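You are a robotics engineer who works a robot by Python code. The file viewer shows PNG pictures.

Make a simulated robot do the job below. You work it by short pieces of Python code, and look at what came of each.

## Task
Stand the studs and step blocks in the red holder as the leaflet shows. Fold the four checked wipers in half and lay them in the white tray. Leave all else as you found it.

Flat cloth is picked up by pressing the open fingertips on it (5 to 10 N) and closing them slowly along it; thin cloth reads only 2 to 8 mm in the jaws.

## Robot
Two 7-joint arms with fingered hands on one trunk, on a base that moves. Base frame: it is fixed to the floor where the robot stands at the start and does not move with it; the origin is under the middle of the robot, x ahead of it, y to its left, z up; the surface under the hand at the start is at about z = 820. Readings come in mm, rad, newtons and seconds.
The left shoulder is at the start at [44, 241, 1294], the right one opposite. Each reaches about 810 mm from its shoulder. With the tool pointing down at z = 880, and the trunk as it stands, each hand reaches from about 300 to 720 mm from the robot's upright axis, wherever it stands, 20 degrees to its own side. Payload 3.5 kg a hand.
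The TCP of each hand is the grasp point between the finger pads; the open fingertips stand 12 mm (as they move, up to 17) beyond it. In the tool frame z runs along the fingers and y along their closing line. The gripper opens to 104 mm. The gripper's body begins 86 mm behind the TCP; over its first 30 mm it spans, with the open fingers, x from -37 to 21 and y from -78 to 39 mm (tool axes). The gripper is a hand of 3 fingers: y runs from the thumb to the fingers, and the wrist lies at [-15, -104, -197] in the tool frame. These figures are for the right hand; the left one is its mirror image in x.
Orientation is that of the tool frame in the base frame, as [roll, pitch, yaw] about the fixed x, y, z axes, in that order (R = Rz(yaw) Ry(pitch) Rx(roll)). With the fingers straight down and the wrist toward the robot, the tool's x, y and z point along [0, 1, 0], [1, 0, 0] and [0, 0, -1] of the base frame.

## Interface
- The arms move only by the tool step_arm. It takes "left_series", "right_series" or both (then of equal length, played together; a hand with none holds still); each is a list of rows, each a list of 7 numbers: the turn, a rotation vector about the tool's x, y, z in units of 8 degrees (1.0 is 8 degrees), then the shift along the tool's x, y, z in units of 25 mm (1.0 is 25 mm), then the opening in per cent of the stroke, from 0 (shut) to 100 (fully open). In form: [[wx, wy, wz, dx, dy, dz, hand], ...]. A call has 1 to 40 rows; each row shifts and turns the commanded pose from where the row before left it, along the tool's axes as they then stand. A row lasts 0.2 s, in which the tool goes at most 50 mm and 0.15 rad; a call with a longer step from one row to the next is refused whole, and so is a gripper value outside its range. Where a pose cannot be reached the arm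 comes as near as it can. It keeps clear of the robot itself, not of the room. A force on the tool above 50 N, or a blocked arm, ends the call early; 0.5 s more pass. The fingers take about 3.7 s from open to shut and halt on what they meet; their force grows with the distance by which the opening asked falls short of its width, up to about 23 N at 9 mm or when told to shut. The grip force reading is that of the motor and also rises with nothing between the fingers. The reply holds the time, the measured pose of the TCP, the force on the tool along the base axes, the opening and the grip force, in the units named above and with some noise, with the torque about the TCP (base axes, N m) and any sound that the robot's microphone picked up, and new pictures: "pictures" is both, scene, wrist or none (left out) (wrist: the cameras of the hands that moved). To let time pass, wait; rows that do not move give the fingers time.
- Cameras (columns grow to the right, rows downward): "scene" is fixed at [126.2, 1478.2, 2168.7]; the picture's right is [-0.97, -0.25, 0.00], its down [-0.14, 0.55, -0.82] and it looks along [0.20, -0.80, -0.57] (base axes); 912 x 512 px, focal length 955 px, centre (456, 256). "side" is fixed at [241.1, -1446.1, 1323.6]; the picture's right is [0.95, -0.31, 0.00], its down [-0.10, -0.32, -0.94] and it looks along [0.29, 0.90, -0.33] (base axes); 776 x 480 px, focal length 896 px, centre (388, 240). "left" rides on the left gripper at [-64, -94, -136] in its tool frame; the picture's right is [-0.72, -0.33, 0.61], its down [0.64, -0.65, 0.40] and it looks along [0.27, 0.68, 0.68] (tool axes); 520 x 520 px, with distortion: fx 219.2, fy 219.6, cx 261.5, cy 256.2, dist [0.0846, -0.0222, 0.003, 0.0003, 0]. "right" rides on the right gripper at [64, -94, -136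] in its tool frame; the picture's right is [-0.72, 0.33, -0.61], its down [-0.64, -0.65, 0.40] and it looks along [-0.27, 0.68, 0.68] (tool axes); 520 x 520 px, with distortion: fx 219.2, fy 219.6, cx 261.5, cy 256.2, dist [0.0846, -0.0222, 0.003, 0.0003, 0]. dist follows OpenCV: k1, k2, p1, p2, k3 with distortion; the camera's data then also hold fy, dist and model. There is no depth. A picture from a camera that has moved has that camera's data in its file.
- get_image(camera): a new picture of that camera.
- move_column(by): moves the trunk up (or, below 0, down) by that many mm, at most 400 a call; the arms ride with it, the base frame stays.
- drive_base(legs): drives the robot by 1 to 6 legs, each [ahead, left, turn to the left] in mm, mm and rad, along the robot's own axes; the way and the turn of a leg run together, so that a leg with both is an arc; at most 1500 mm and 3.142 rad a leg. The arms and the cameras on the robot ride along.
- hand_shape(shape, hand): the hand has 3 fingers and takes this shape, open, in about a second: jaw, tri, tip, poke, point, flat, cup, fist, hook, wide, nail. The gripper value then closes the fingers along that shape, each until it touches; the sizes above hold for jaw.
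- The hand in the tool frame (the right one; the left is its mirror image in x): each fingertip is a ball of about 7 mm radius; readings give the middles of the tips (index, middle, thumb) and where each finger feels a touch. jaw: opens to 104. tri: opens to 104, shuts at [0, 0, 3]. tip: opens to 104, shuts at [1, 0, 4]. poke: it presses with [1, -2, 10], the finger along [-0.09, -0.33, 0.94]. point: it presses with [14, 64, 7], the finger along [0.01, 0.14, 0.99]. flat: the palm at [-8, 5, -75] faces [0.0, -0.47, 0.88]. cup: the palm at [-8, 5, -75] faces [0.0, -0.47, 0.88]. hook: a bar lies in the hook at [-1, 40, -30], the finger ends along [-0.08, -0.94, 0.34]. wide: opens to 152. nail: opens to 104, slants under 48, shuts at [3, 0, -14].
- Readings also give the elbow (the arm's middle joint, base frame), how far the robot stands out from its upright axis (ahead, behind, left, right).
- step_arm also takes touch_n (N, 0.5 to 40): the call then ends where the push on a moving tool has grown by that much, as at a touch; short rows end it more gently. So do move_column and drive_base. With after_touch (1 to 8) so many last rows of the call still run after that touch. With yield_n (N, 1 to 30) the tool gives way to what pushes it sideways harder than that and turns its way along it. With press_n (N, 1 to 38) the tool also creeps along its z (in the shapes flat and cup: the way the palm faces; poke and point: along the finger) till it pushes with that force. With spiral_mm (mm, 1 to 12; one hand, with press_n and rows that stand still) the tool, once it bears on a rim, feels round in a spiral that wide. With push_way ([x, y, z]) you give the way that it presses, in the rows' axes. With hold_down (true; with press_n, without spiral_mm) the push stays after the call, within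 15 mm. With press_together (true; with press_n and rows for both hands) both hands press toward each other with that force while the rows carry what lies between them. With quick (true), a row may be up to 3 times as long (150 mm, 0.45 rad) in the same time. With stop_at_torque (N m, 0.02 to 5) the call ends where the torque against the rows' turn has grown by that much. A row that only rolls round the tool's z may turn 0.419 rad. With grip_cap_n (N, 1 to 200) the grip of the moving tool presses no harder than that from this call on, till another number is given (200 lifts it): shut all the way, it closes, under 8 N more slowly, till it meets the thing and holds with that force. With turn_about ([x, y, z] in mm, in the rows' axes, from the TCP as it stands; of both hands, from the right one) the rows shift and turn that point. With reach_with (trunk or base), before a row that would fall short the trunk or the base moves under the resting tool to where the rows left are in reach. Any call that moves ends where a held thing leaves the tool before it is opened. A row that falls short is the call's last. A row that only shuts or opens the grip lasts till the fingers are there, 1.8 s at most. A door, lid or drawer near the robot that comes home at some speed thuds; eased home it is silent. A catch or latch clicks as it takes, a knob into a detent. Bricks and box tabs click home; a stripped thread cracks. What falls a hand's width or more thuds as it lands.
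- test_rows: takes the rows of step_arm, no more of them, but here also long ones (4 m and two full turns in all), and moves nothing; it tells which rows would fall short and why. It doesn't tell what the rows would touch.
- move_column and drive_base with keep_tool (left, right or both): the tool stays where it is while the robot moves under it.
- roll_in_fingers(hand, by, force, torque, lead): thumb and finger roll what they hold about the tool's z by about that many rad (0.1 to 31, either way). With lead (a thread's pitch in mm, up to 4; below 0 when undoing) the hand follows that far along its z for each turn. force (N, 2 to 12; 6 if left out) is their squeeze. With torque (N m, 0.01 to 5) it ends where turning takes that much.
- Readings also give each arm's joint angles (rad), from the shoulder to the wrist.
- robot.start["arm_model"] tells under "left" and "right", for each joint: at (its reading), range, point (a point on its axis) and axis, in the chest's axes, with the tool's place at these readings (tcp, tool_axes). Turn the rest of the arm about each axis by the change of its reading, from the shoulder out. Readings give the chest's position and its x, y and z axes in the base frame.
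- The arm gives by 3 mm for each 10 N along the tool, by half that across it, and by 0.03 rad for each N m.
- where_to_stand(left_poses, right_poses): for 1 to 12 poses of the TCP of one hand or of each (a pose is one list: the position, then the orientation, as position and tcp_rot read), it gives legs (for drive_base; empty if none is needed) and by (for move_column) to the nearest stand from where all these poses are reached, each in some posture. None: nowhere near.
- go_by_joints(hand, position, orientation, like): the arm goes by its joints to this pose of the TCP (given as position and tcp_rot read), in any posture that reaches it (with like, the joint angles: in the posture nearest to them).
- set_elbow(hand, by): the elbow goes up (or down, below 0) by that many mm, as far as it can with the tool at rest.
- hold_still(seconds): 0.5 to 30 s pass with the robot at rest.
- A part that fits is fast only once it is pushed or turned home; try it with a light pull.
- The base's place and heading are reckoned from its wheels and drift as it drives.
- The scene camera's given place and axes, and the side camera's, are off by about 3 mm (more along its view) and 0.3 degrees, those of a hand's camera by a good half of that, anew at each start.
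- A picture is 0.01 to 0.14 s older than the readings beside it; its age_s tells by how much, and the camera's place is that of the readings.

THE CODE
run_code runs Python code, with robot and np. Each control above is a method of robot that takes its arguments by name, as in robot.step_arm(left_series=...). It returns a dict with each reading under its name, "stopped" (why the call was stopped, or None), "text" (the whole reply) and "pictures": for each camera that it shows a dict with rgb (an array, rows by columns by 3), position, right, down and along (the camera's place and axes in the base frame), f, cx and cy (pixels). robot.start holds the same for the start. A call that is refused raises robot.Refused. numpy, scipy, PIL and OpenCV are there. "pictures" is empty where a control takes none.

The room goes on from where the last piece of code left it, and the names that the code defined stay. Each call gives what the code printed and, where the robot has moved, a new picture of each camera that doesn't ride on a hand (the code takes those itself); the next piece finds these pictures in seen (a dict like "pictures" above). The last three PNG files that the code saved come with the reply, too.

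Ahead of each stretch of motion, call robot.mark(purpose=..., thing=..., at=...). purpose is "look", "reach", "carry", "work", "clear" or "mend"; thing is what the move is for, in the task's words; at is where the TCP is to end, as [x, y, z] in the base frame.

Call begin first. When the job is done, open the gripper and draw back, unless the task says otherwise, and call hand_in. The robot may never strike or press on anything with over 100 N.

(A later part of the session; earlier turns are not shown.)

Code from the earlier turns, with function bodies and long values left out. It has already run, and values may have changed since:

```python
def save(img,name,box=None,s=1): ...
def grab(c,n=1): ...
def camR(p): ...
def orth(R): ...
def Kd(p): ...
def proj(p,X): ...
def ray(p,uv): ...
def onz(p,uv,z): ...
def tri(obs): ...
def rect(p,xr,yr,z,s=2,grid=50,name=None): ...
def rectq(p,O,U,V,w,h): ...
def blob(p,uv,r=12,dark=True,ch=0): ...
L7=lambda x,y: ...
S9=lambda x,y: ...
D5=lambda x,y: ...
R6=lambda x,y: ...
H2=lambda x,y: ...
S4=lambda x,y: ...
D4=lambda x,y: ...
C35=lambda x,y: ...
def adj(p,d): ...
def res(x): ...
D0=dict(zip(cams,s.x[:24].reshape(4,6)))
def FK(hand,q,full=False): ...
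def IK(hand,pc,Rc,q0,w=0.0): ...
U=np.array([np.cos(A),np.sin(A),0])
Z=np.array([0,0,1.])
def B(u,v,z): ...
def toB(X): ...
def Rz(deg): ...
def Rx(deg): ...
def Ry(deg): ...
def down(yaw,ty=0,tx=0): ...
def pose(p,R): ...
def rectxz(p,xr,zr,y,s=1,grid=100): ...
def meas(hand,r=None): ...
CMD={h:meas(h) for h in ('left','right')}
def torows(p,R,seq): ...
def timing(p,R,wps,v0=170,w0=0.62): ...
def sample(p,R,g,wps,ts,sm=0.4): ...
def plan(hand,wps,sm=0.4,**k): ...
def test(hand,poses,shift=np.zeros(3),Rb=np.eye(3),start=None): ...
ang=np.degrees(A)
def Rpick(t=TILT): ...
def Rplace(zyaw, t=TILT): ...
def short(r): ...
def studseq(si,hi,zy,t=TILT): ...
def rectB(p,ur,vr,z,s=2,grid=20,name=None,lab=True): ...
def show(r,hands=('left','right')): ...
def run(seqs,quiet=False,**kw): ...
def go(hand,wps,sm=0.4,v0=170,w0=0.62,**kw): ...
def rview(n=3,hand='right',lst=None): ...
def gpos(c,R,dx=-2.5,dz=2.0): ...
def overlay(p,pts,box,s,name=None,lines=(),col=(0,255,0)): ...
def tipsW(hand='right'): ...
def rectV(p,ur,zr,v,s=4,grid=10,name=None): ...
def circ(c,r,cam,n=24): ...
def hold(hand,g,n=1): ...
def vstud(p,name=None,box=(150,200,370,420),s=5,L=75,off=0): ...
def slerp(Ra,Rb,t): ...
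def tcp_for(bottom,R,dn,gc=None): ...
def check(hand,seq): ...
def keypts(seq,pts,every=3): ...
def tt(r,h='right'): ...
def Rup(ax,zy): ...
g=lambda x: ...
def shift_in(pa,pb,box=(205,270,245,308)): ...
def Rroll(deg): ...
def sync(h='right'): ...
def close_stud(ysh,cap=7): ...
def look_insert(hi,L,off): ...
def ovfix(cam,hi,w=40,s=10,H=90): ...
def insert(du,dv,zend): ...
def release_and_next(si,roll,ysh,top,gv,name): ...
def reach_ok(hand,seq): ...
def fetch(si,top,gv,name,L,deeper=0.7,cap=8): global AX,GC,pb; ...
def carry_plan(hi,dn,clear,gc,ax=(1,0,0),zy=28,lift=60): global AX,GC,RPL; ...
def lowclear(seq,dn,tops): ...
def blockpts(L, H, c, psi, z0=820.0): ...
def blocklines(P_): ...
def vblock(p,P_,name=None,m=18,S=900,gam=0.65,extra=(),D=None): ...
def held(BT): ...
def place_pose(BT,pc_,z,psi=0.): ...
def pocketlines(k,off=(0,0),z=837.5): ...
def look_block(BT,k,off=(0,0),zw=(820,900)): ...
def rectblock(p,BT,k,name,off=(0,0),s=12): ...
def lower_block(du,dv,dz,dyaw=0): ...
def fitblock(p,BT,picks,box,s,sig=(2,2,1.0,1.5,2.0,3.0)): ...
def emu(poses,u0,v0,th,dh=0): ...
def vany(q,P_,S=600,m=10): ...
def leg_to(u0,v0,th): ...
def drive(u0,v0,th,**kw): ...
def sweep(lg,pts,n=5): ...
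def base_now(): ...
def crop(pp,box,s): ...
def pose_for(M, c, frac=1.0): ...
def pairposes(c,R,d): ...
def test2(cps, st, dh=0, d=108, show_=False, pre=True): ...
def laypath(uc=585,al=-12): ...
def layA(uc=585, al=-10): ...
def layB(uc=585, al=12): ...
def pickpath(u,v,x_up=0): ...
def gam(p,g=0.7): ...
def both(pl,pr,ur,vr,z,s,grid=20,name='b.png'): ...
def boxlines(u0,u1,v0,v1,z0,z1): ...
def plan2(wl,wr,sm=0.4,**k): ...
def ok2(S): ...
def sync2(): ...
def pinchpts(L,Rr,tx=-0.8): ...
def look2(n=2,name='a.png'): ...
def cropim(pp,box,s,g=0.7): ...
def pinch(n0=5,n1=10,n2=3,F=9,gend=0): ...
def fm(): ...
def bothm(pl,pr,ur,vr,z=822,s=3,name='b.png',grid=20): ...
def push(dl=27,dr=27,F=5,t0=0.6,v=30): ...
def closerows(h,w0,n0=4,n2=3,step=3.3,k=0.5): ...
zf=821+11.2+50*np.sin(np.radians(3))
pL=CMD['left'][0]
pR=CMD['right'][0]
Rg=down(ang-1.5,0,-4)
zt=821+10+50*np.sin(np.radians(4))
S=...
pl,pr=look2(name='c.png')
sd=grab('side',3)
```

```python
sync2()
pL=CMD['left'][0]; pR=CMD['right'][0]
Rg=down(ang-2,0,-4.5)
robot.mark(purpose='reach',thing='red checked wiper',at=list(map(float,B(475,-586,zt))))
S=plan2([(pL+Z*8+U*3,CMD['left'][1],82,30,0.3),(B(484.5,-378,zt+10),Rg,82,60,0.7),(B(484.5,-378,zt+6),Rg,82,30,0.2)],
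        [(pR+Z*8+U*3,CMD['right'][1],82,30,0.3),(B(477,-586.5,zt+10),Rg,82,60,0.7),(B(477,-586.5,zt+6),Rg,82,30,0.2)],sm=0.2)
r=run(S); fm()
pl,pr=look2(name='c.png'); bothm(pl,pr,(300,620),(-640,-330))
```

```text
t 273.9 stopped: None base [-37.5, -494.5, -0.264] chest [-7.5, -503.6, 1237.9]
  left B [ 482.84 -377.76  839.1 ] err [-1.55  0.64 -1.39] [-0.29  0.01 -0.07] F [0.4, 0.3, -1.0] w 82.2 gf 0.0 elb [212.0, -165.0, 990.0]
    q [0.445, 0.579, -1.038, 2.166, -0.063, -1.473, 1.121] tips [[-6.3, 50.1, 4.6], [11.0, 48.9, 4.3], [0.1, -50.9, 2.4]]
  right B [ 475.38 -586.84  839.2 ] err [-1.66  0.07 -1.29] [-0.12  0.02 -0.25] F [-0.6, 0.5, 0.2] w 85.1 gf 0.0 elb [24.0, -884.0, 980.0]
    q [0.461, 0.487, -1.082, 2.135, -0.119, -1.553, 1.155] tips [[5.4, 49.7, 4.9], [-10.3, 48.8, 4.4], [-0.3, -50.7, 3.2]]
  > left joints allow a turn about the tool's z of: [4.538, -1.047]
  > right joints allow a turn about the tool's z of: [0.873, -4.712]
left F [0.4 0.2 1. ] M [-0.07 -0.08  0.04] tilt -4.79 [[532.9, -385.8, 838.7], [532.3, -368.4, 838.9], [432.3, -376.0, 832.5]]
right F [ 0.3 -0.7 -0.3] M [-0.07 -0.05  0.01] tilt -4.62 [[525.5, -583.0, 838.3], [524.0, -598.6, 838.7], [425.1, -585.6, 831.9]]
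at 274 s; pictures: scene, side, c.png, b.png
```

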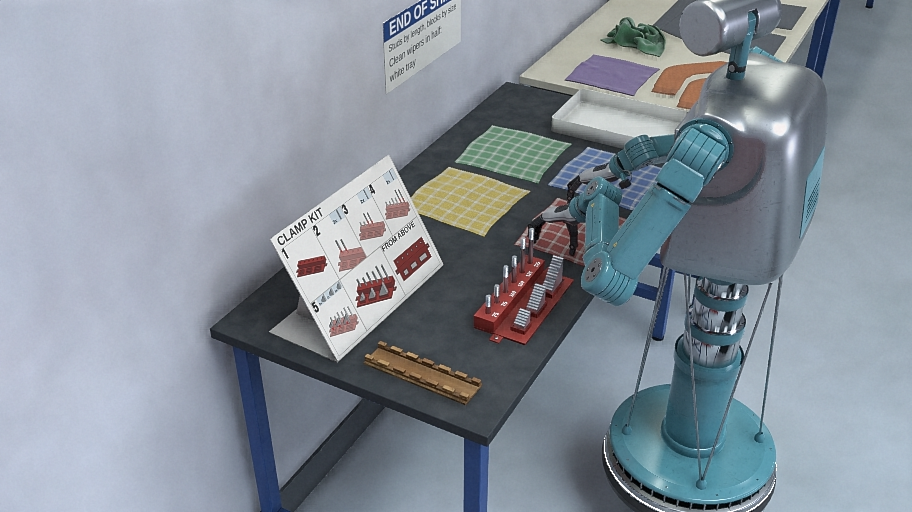

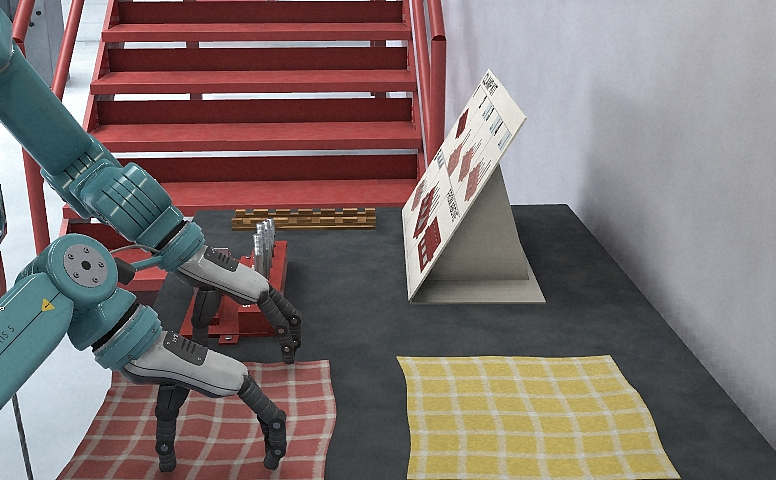

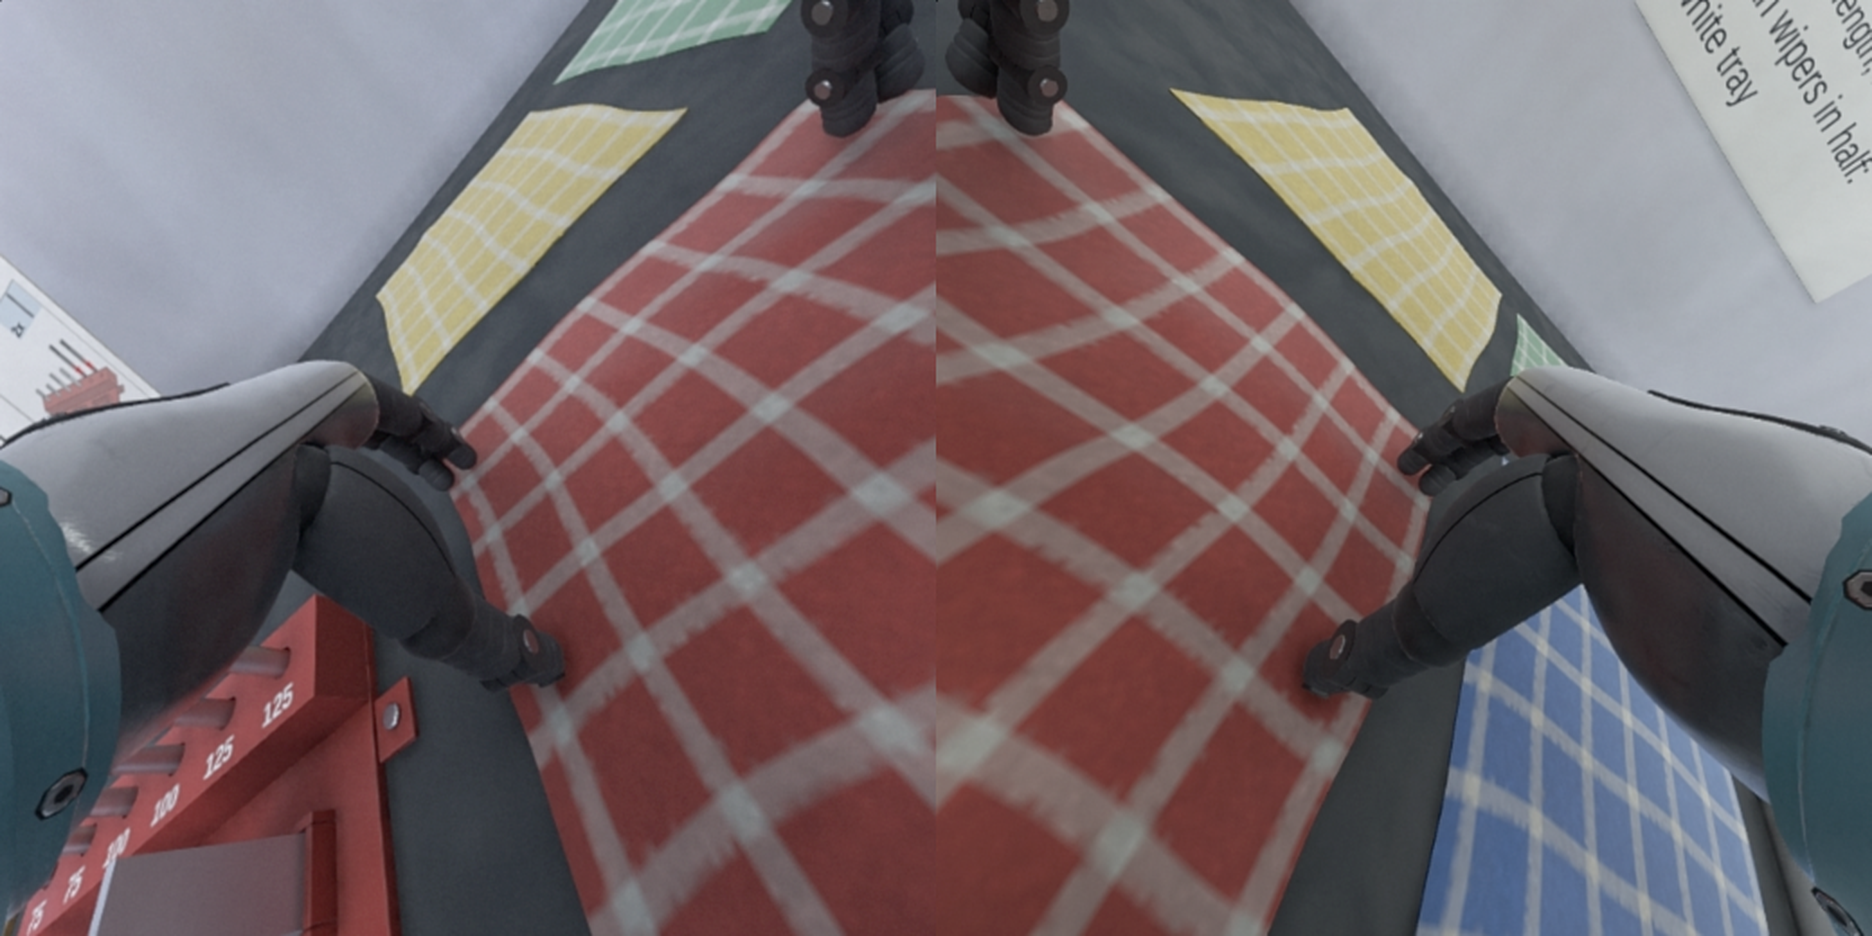

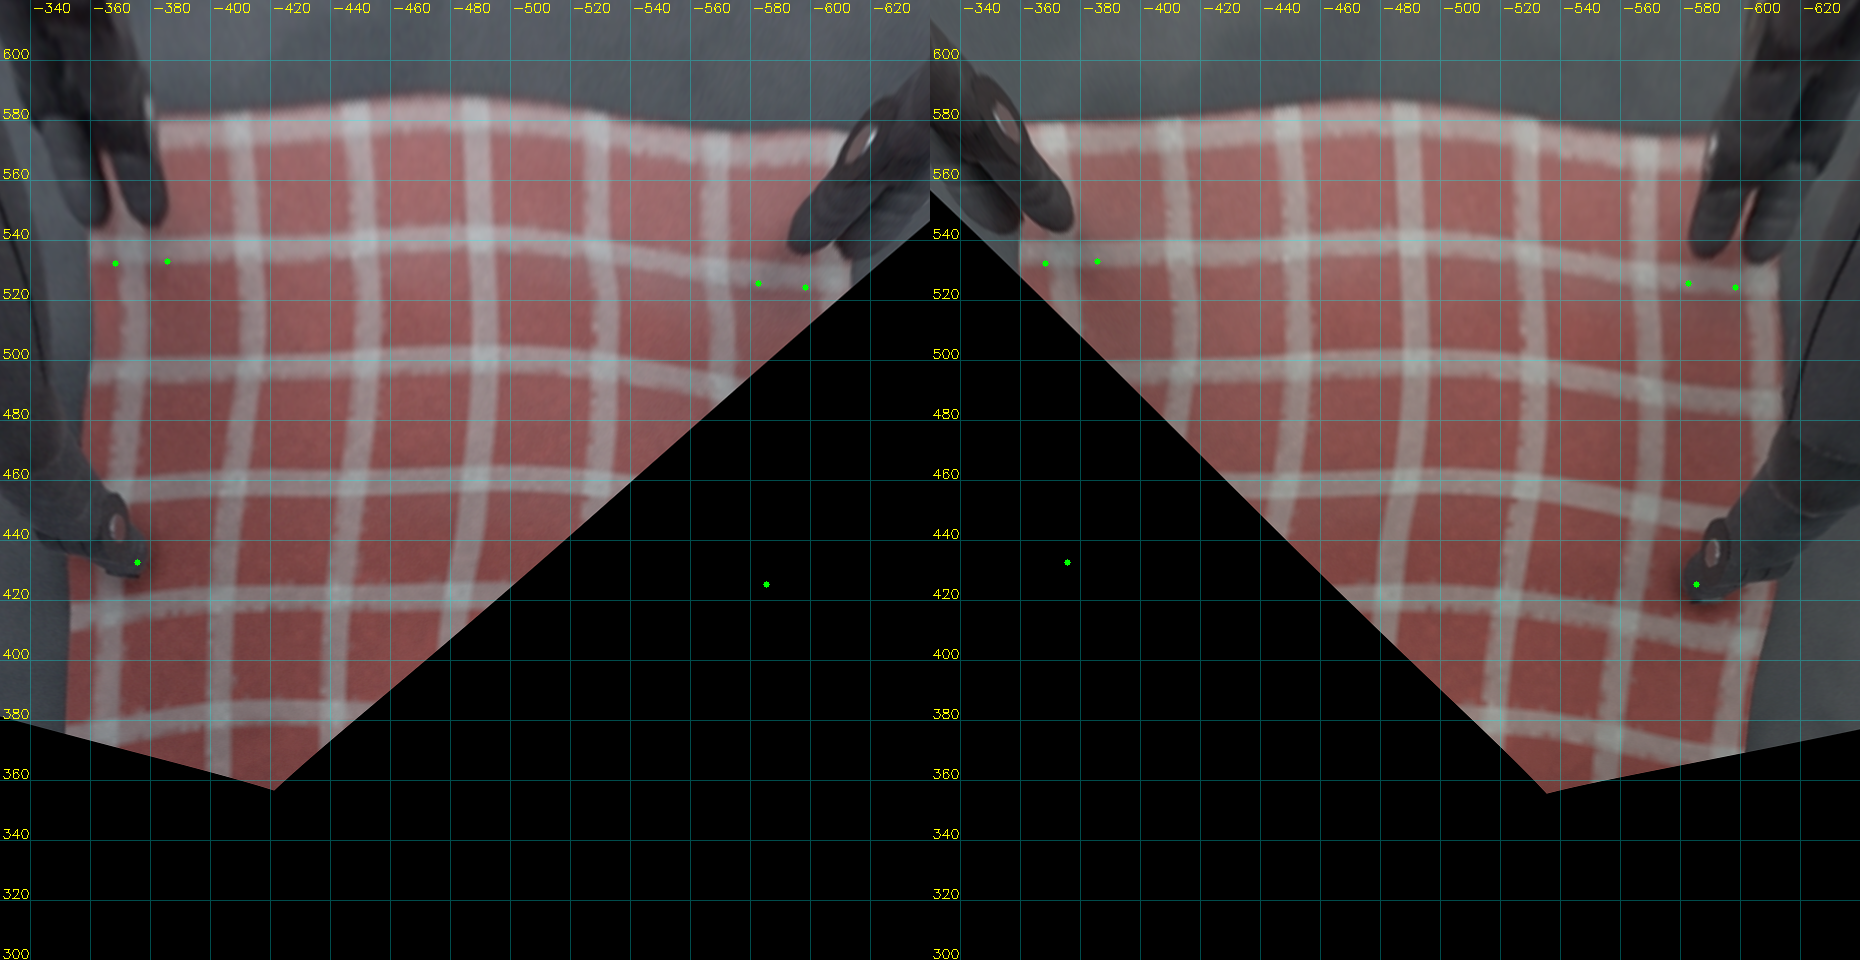

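```python
robot.mark(purpose='work',thing='red checked wiper',at=list(map(float,B(505,-587,834))))
r=push(-31,-31,F=5,t0=0.6,v=30)
pl,pr=look2(name='c.png'); bothm(pl,pr,(320,640),(-640,-330))
sd=grab('side',3); save(gam(sd),'a.png',(80,320,380,480),6)
```

```text
t 276.5 stopped: None base [-37.5, -494.5, -0.264] chest [-8.7, -503.3, 1238.0]
  left B [ 511.18 -379.14  835.2 ] err [-2.64  0.34 -3.9 ] [ 0.52 -0.12  0.05] F [-3.6, 2.0, 4.8] w 84.5 gf 0.0 elb [224.0, -177.0, 992.0]
    q [0.496, 0.545, -1.007, 2.063, -0.002, -1.424, 1.082] tips [[-6.3, 50.1, 4.6], [11.0, 48.9, 4.3], [0.4, -49.2, 3.2]]
  right B [ 504.78 -587.53  834.9 ] err [-1.47  0.65 -4.3 ] [0.4  0.11 0.01] F [-4.2, 1.2, 4.9] w 84.8 gf 0.1 elb [38.0, -882.0, 983.0]
    q [0.508, 0.461, -1.044, 2.033, -0.058, -1.492, 1.121] tips [[5.4, 49.7, 4.9], [-10.3, 48.8, 4.4], [-0.1, -51.9, 2.7]]
  > left joints allow a turn about the tool's z of: [4.363, -1.222]
  > right joints allow a turn about the tool's z of: [1.047, -4.363]
left F [ 0.9 -3.6 -5.1] M [ 0.22 -0.15  0.07] tilt -4.27 [[561.2, -387.2, 834.4], [560.6, -369.8, 834.5], [462.4, -377.1, 828.3]]
right F [-0.  -4.  -5.2] M [0.22 0.01 0.  ] tilt -4.22 [[554.8, -583.7, 833.7], [553.4, -599.3, 834.1], [453.2, -586.0, 828.4]]
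at 276 s; pictures: scene, side, c.png, b.png, a.png
```

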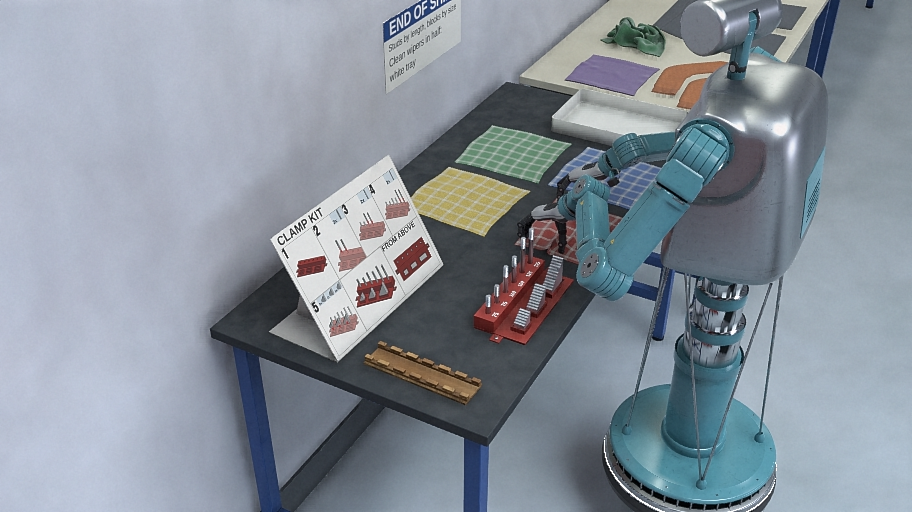

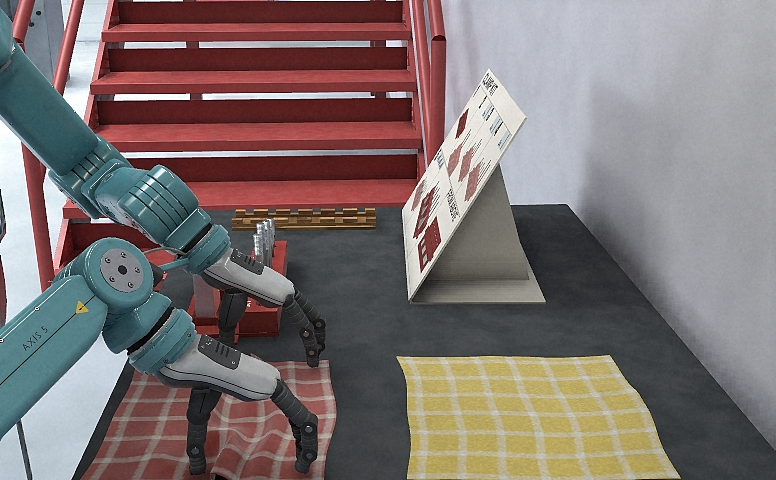

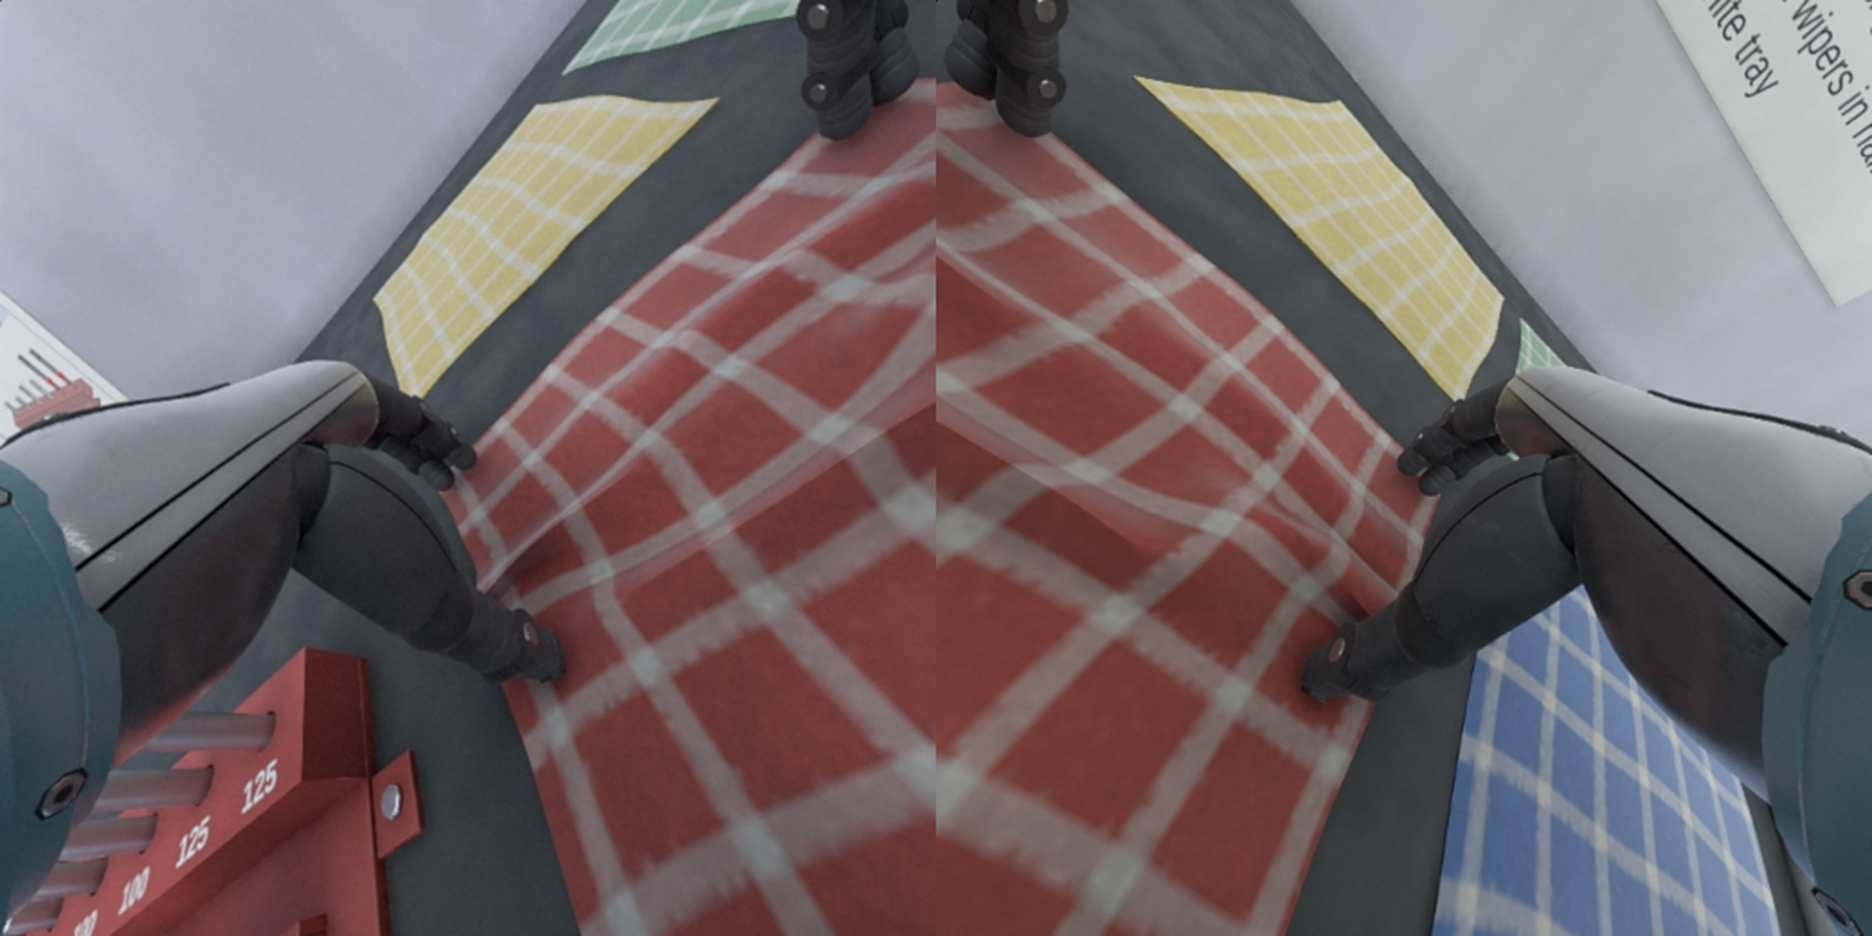

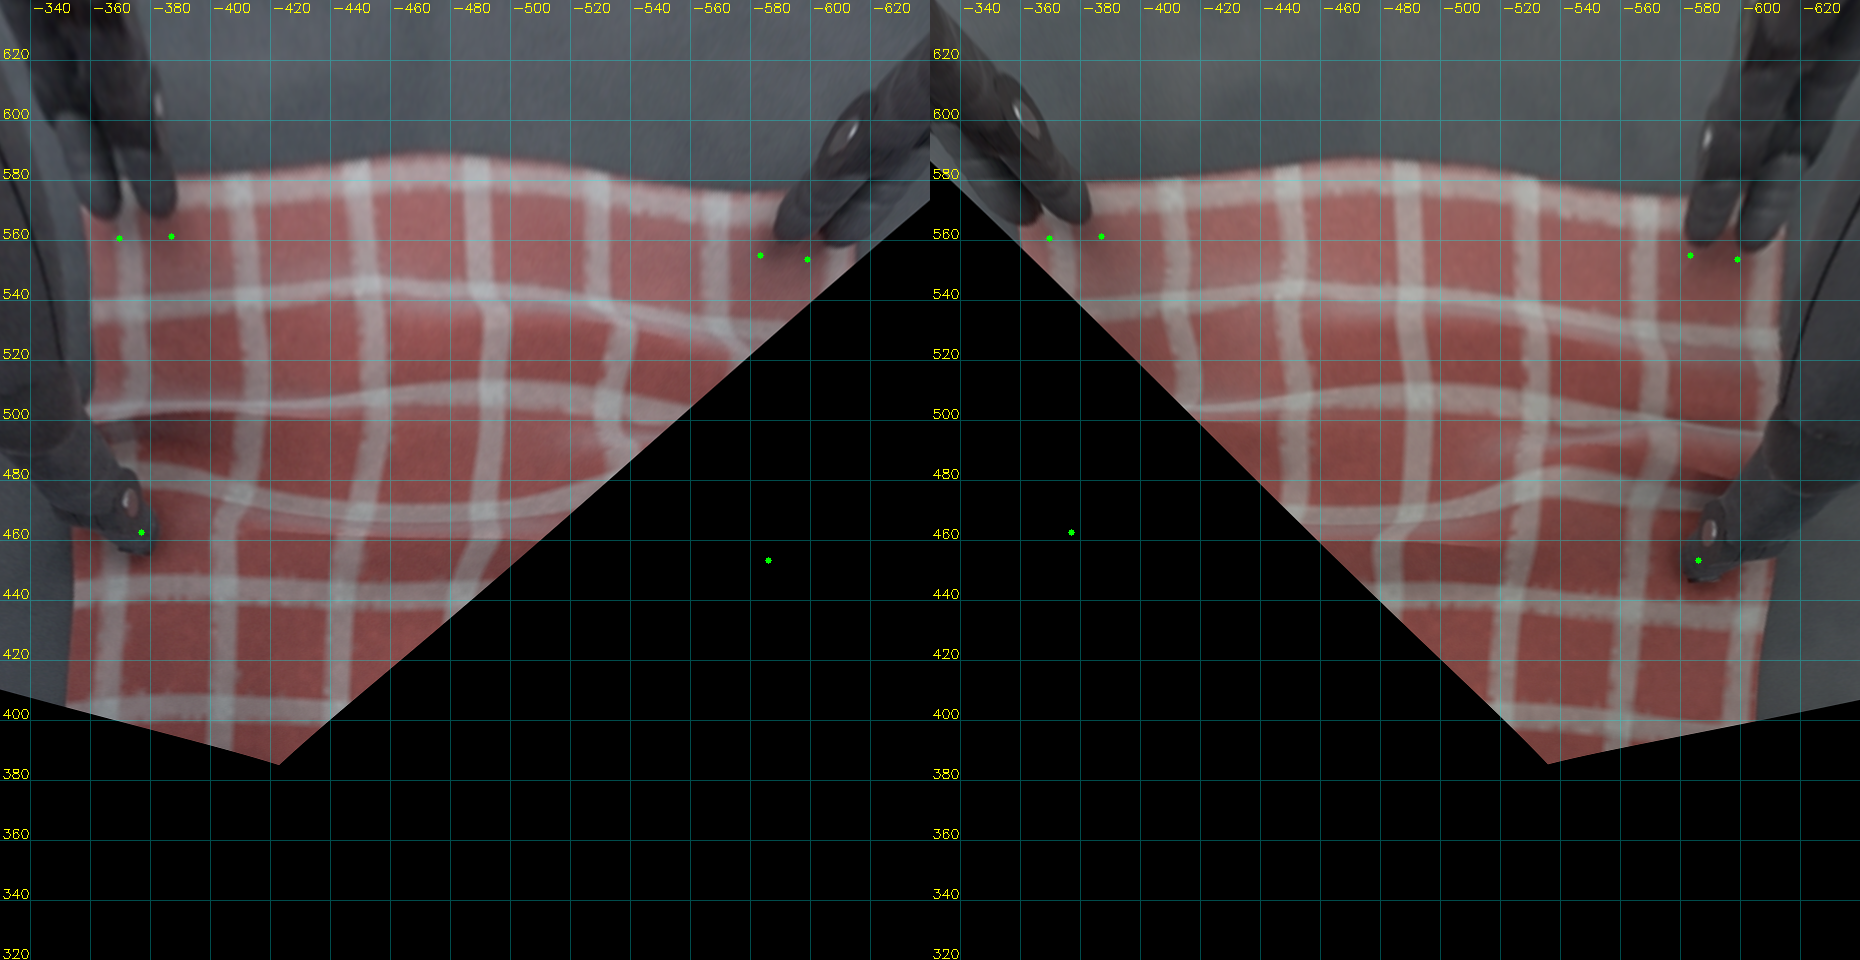

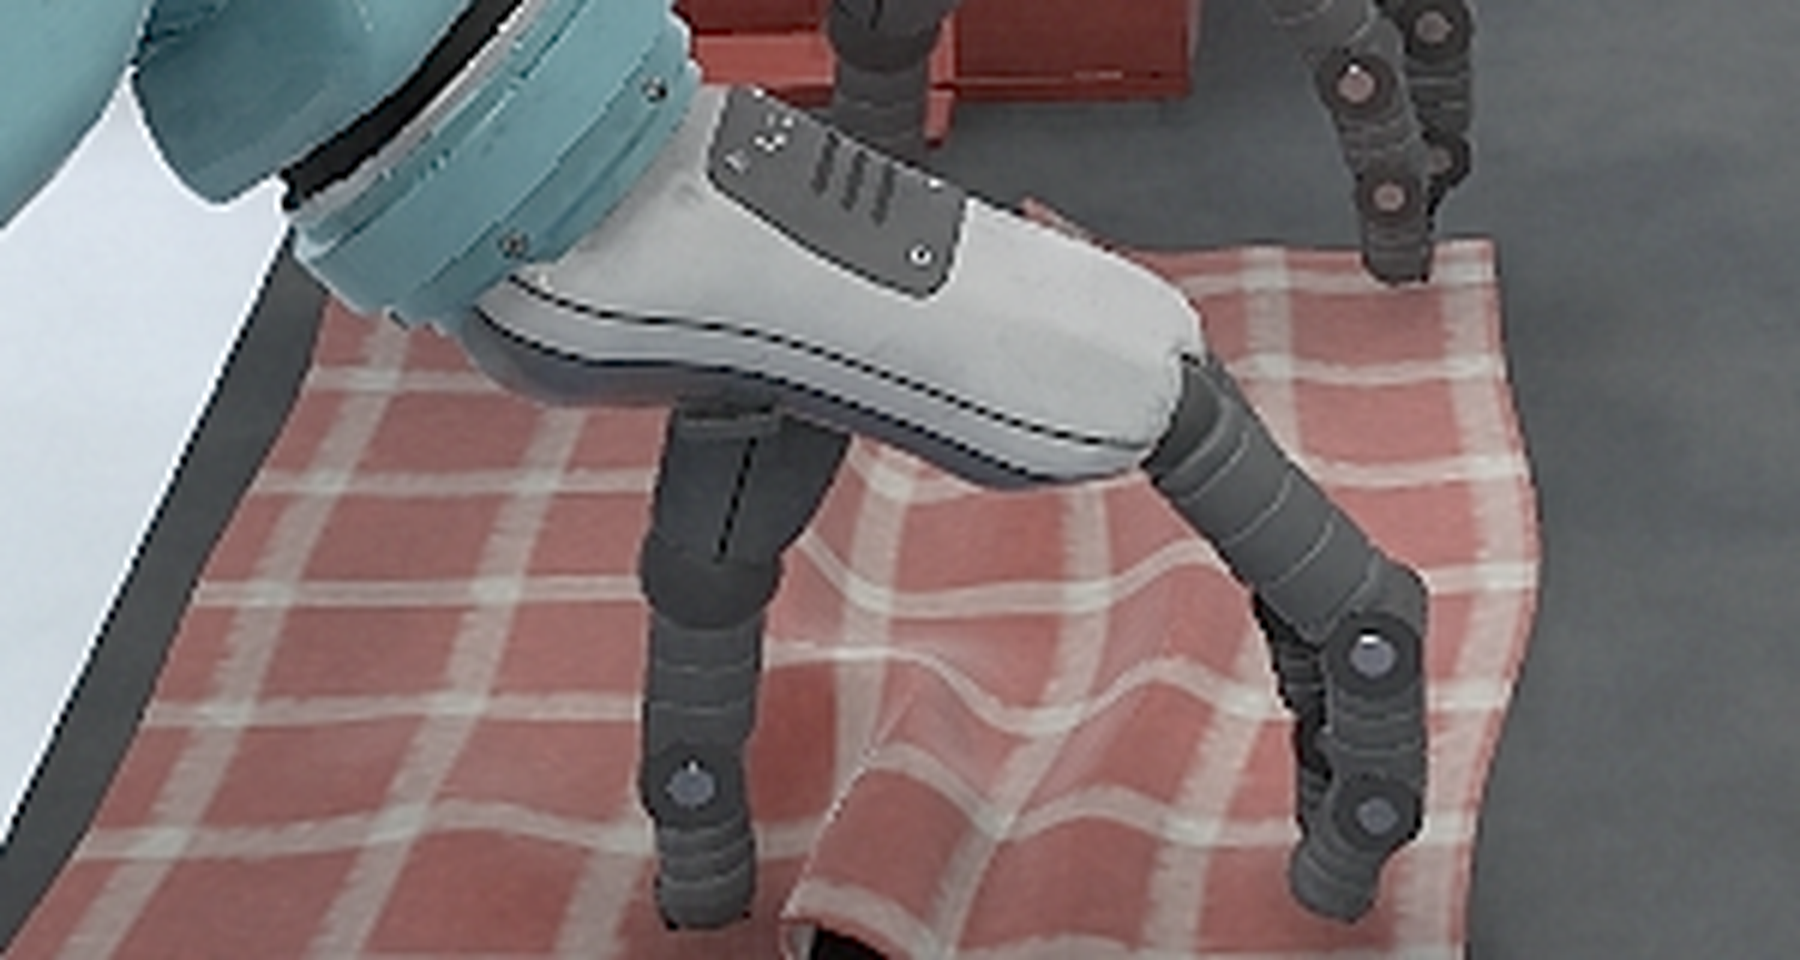

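```python
pl,pr=look2(2,'a.png')
bothm(pl,pr,(330,620),(-640,-330),z=822,s=3,name='b.png')
fm()
```

```text
left F [ 0.9 -3.6 -5.1] M [ 0.22 -0.15  0.07] tilt -4.27 [[561.2, -387.2, 834.4], [560.6, -369.8, 834.5], [462.4, -377.1, 828.3]]
right F [-0.  -4.  -5.2] M [0.22 0.01 0.  ] tilt -4.22 [[554.8, -583.7, 833.7], [553.4, -599.3, 834.1], [453.2, -586.0, 828.4]]
at 276 s; pictures: a.png, b.png
```

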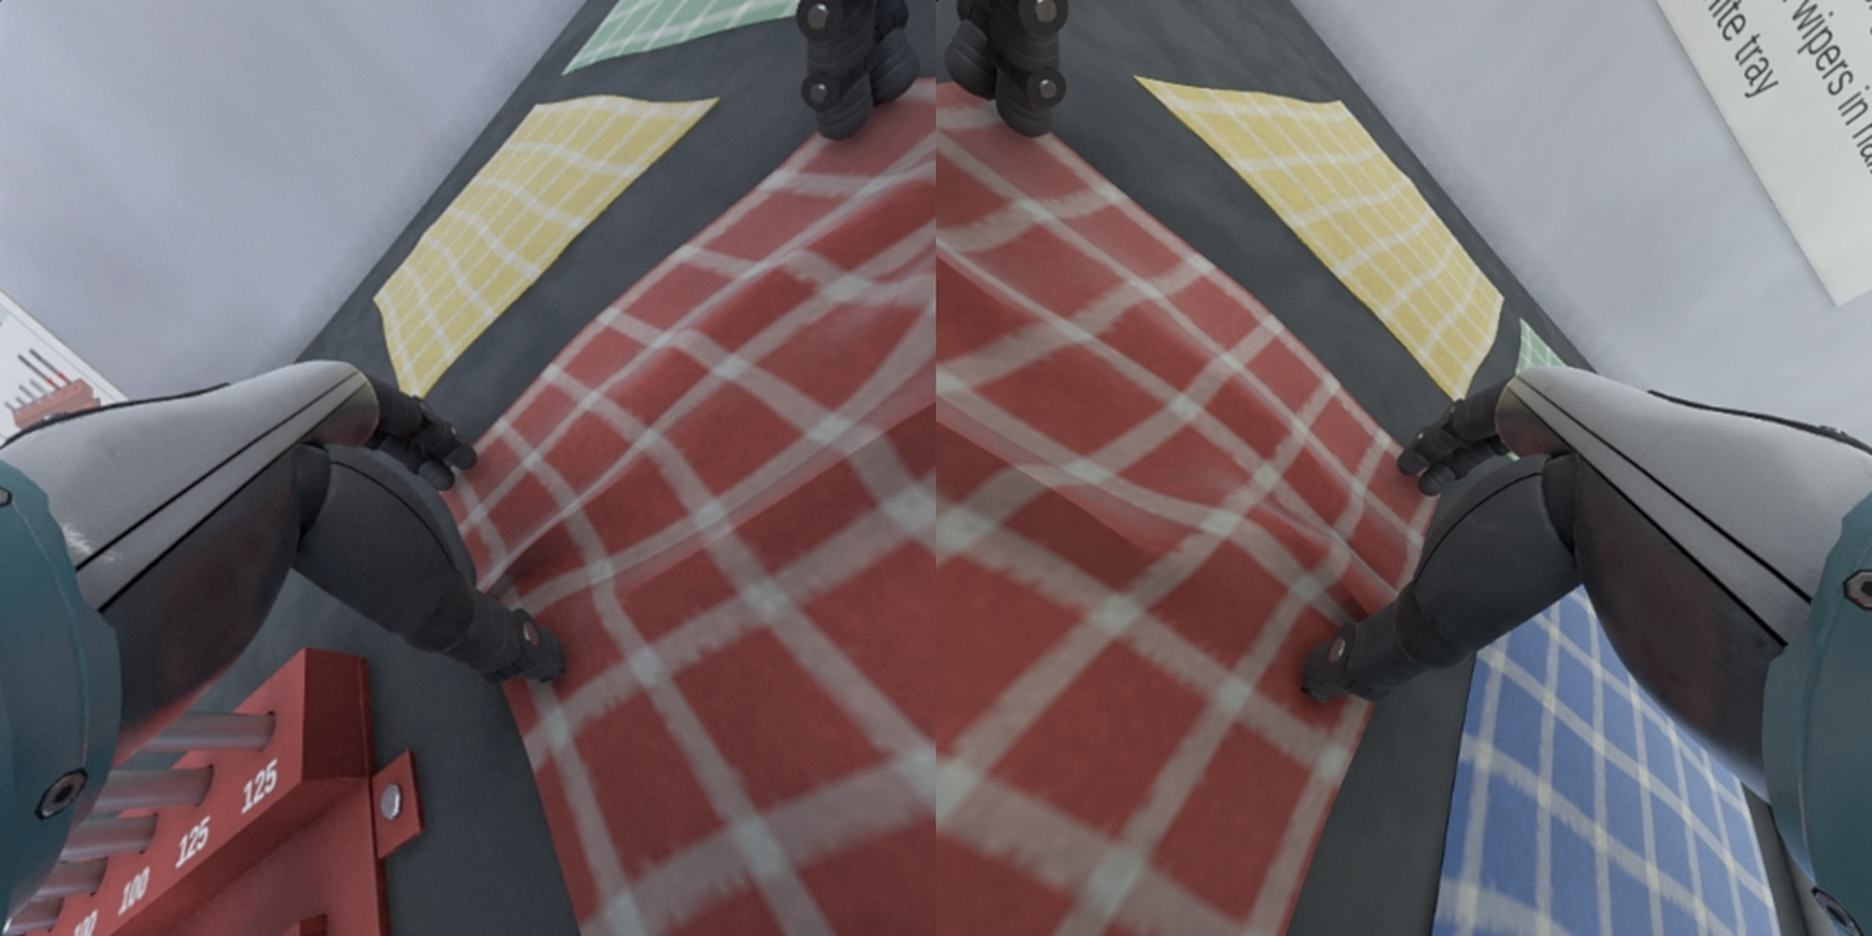

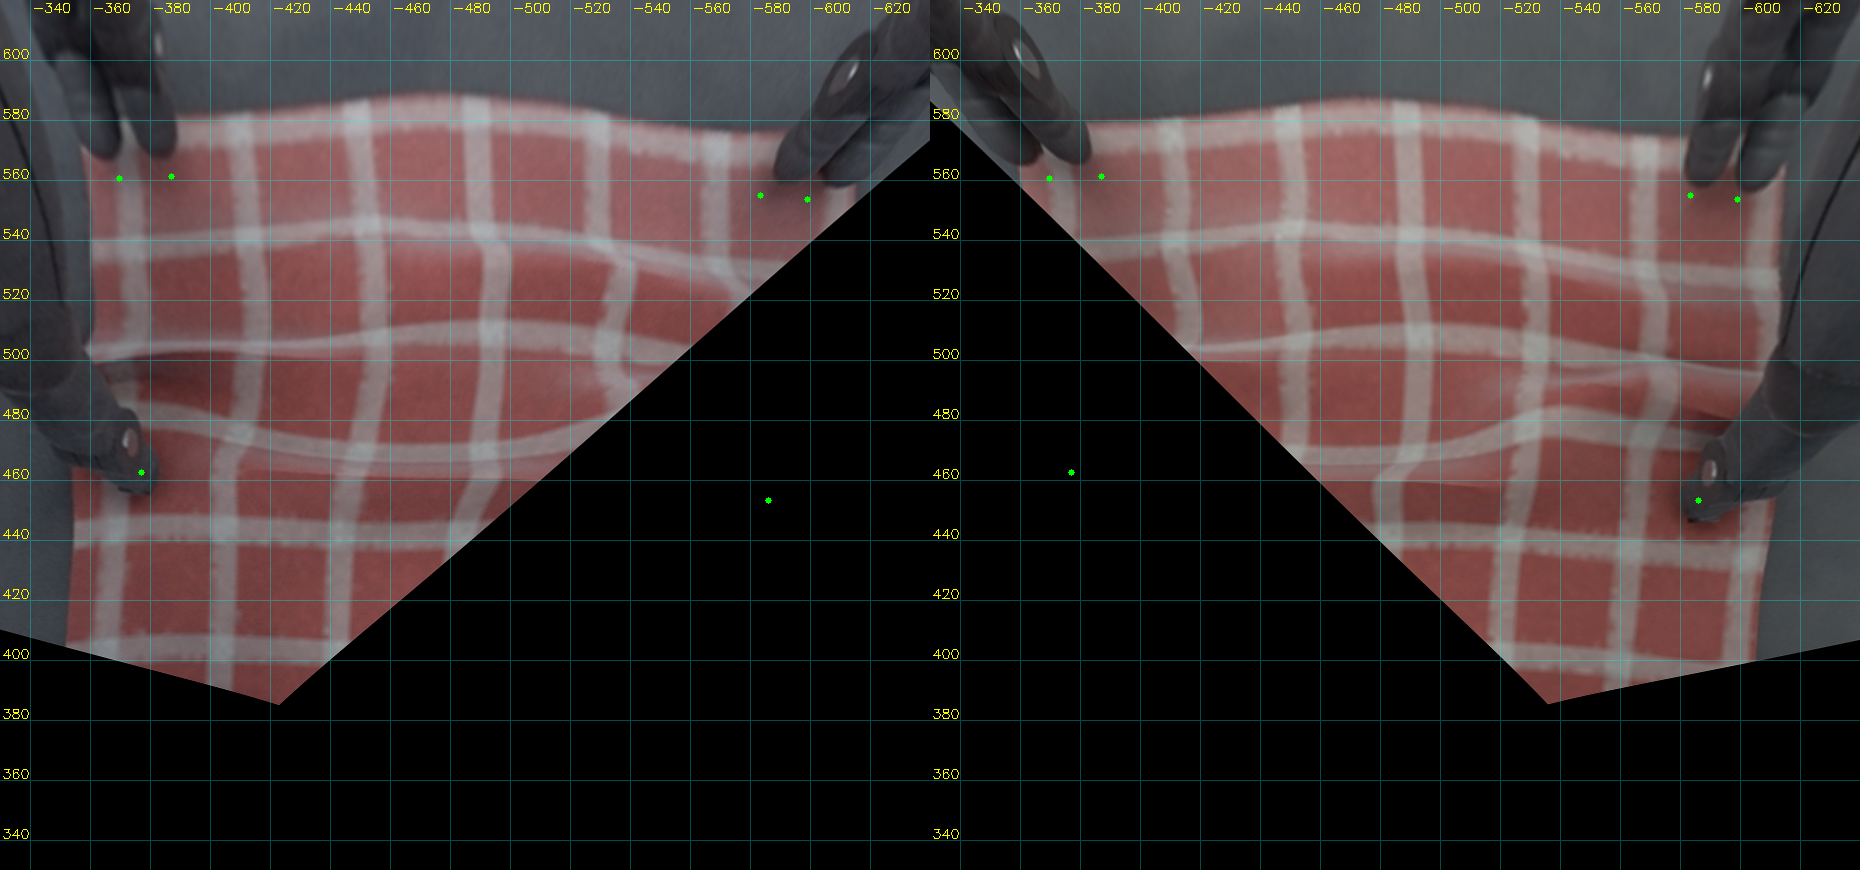

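```python
ps=grab('scene',4); pd=grab('side',4)
a=rectB(gam(adj(ps,D0['scene'])),(300,960),(-1230,-300),822,1.4,40)
save(a,'a.png')
b=rectB(gam(adj(pd,D0['side'])),(300,640),(-680,-300),822,2.5,20)
c=rectB(gam(adj(ps,D0['scene'])),(300,640),(-680,-300),822,2.5,20)
save(np.hstack([b,c]),'b.png')
def layE(uc=574,vh=-1010,tl=0):
    R=down(ang-90,0,tl)
    return [(B(uc,vh+10,1135),R),(B(uc,vh,1065),R),(B(uc,vh-140,945),down(ang-90)),(B(uc,vh-60,905),down(ang-90)),(B(uc,vh-19,838),down(ang-90)),(B(uc,vh-40,930),down(ang-90))]
for st in [(135,-780,-45),(135,-820,-35),(135,-860,-35),(135,-900,-25),(135,-820,-45),(135,-860,-45)]:
    for dh in (0,60,120):
        print(st,dh,test2(layE(),st,dh))
```

```text
(135, -780, -45) 0 ok
(135, -780, -45) 60 ok
(135, -780, -45) 120 ok
(135, -820, -35) 0 ok
(135, -820, -35) 60 ok
(135, -820, -35) 120 n=9 left hand would fall short: row 6 (row 6: the arm is stretched; short by 8.0 mm and 0.0 rad; another posture of the arm reaches the last pose; with reach_with the robot looks for a place from which th
(135, -860, -35) 0 ok
(135, -860, -35) 60 ok
(135, -860, -35) 120 ok
(135, -900, -25) 0 ok
(135, -900, -25) 60 ok
(135, -900, -25) 120 ok
(135, -820, -45) 0 ok
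(135, -820, -45) 60 ok
(135, -820, -45) 120 n=9 right hand would fall short: row 8 (row 8: the arm would meet the robot's body; short by 30.0 mm and 0.0 rad; the last pose is in reach with the trunk moved by -200.0 mm; with reach_with the robot loo
(135, -860, -45) 0 n=9 right hand would fall short: row 4, 5 (row 4: joint 2, 6 at its end (1 is at the shoulder); short by 17.0 mm and 0.052 rad; the last pose is in reach with the trunk moved by -150.0 mm; with reach_with
(135, -860, -45) 60 n=9 right hand would fall short: row 4, 5, 8 (row 4: joint 2, 6 at its end (1 is at the shoulder); short by 19.0 mm and 0.052 rad; the last pose is in reach with the trunk moved by -200.0 mm; with reach_w
(135, -860, -45) 120 n=9 right hand would fall short: row 4, 5, 8, 9 (row 4: joint 2, 6 at its end (1 is at the shoulder); short by 20.0 mm and 0.052 rad; no clear posture reaches the last pose from here; it does with the bas
at 276 s; pictures: scene, side, a.png, b.png
```

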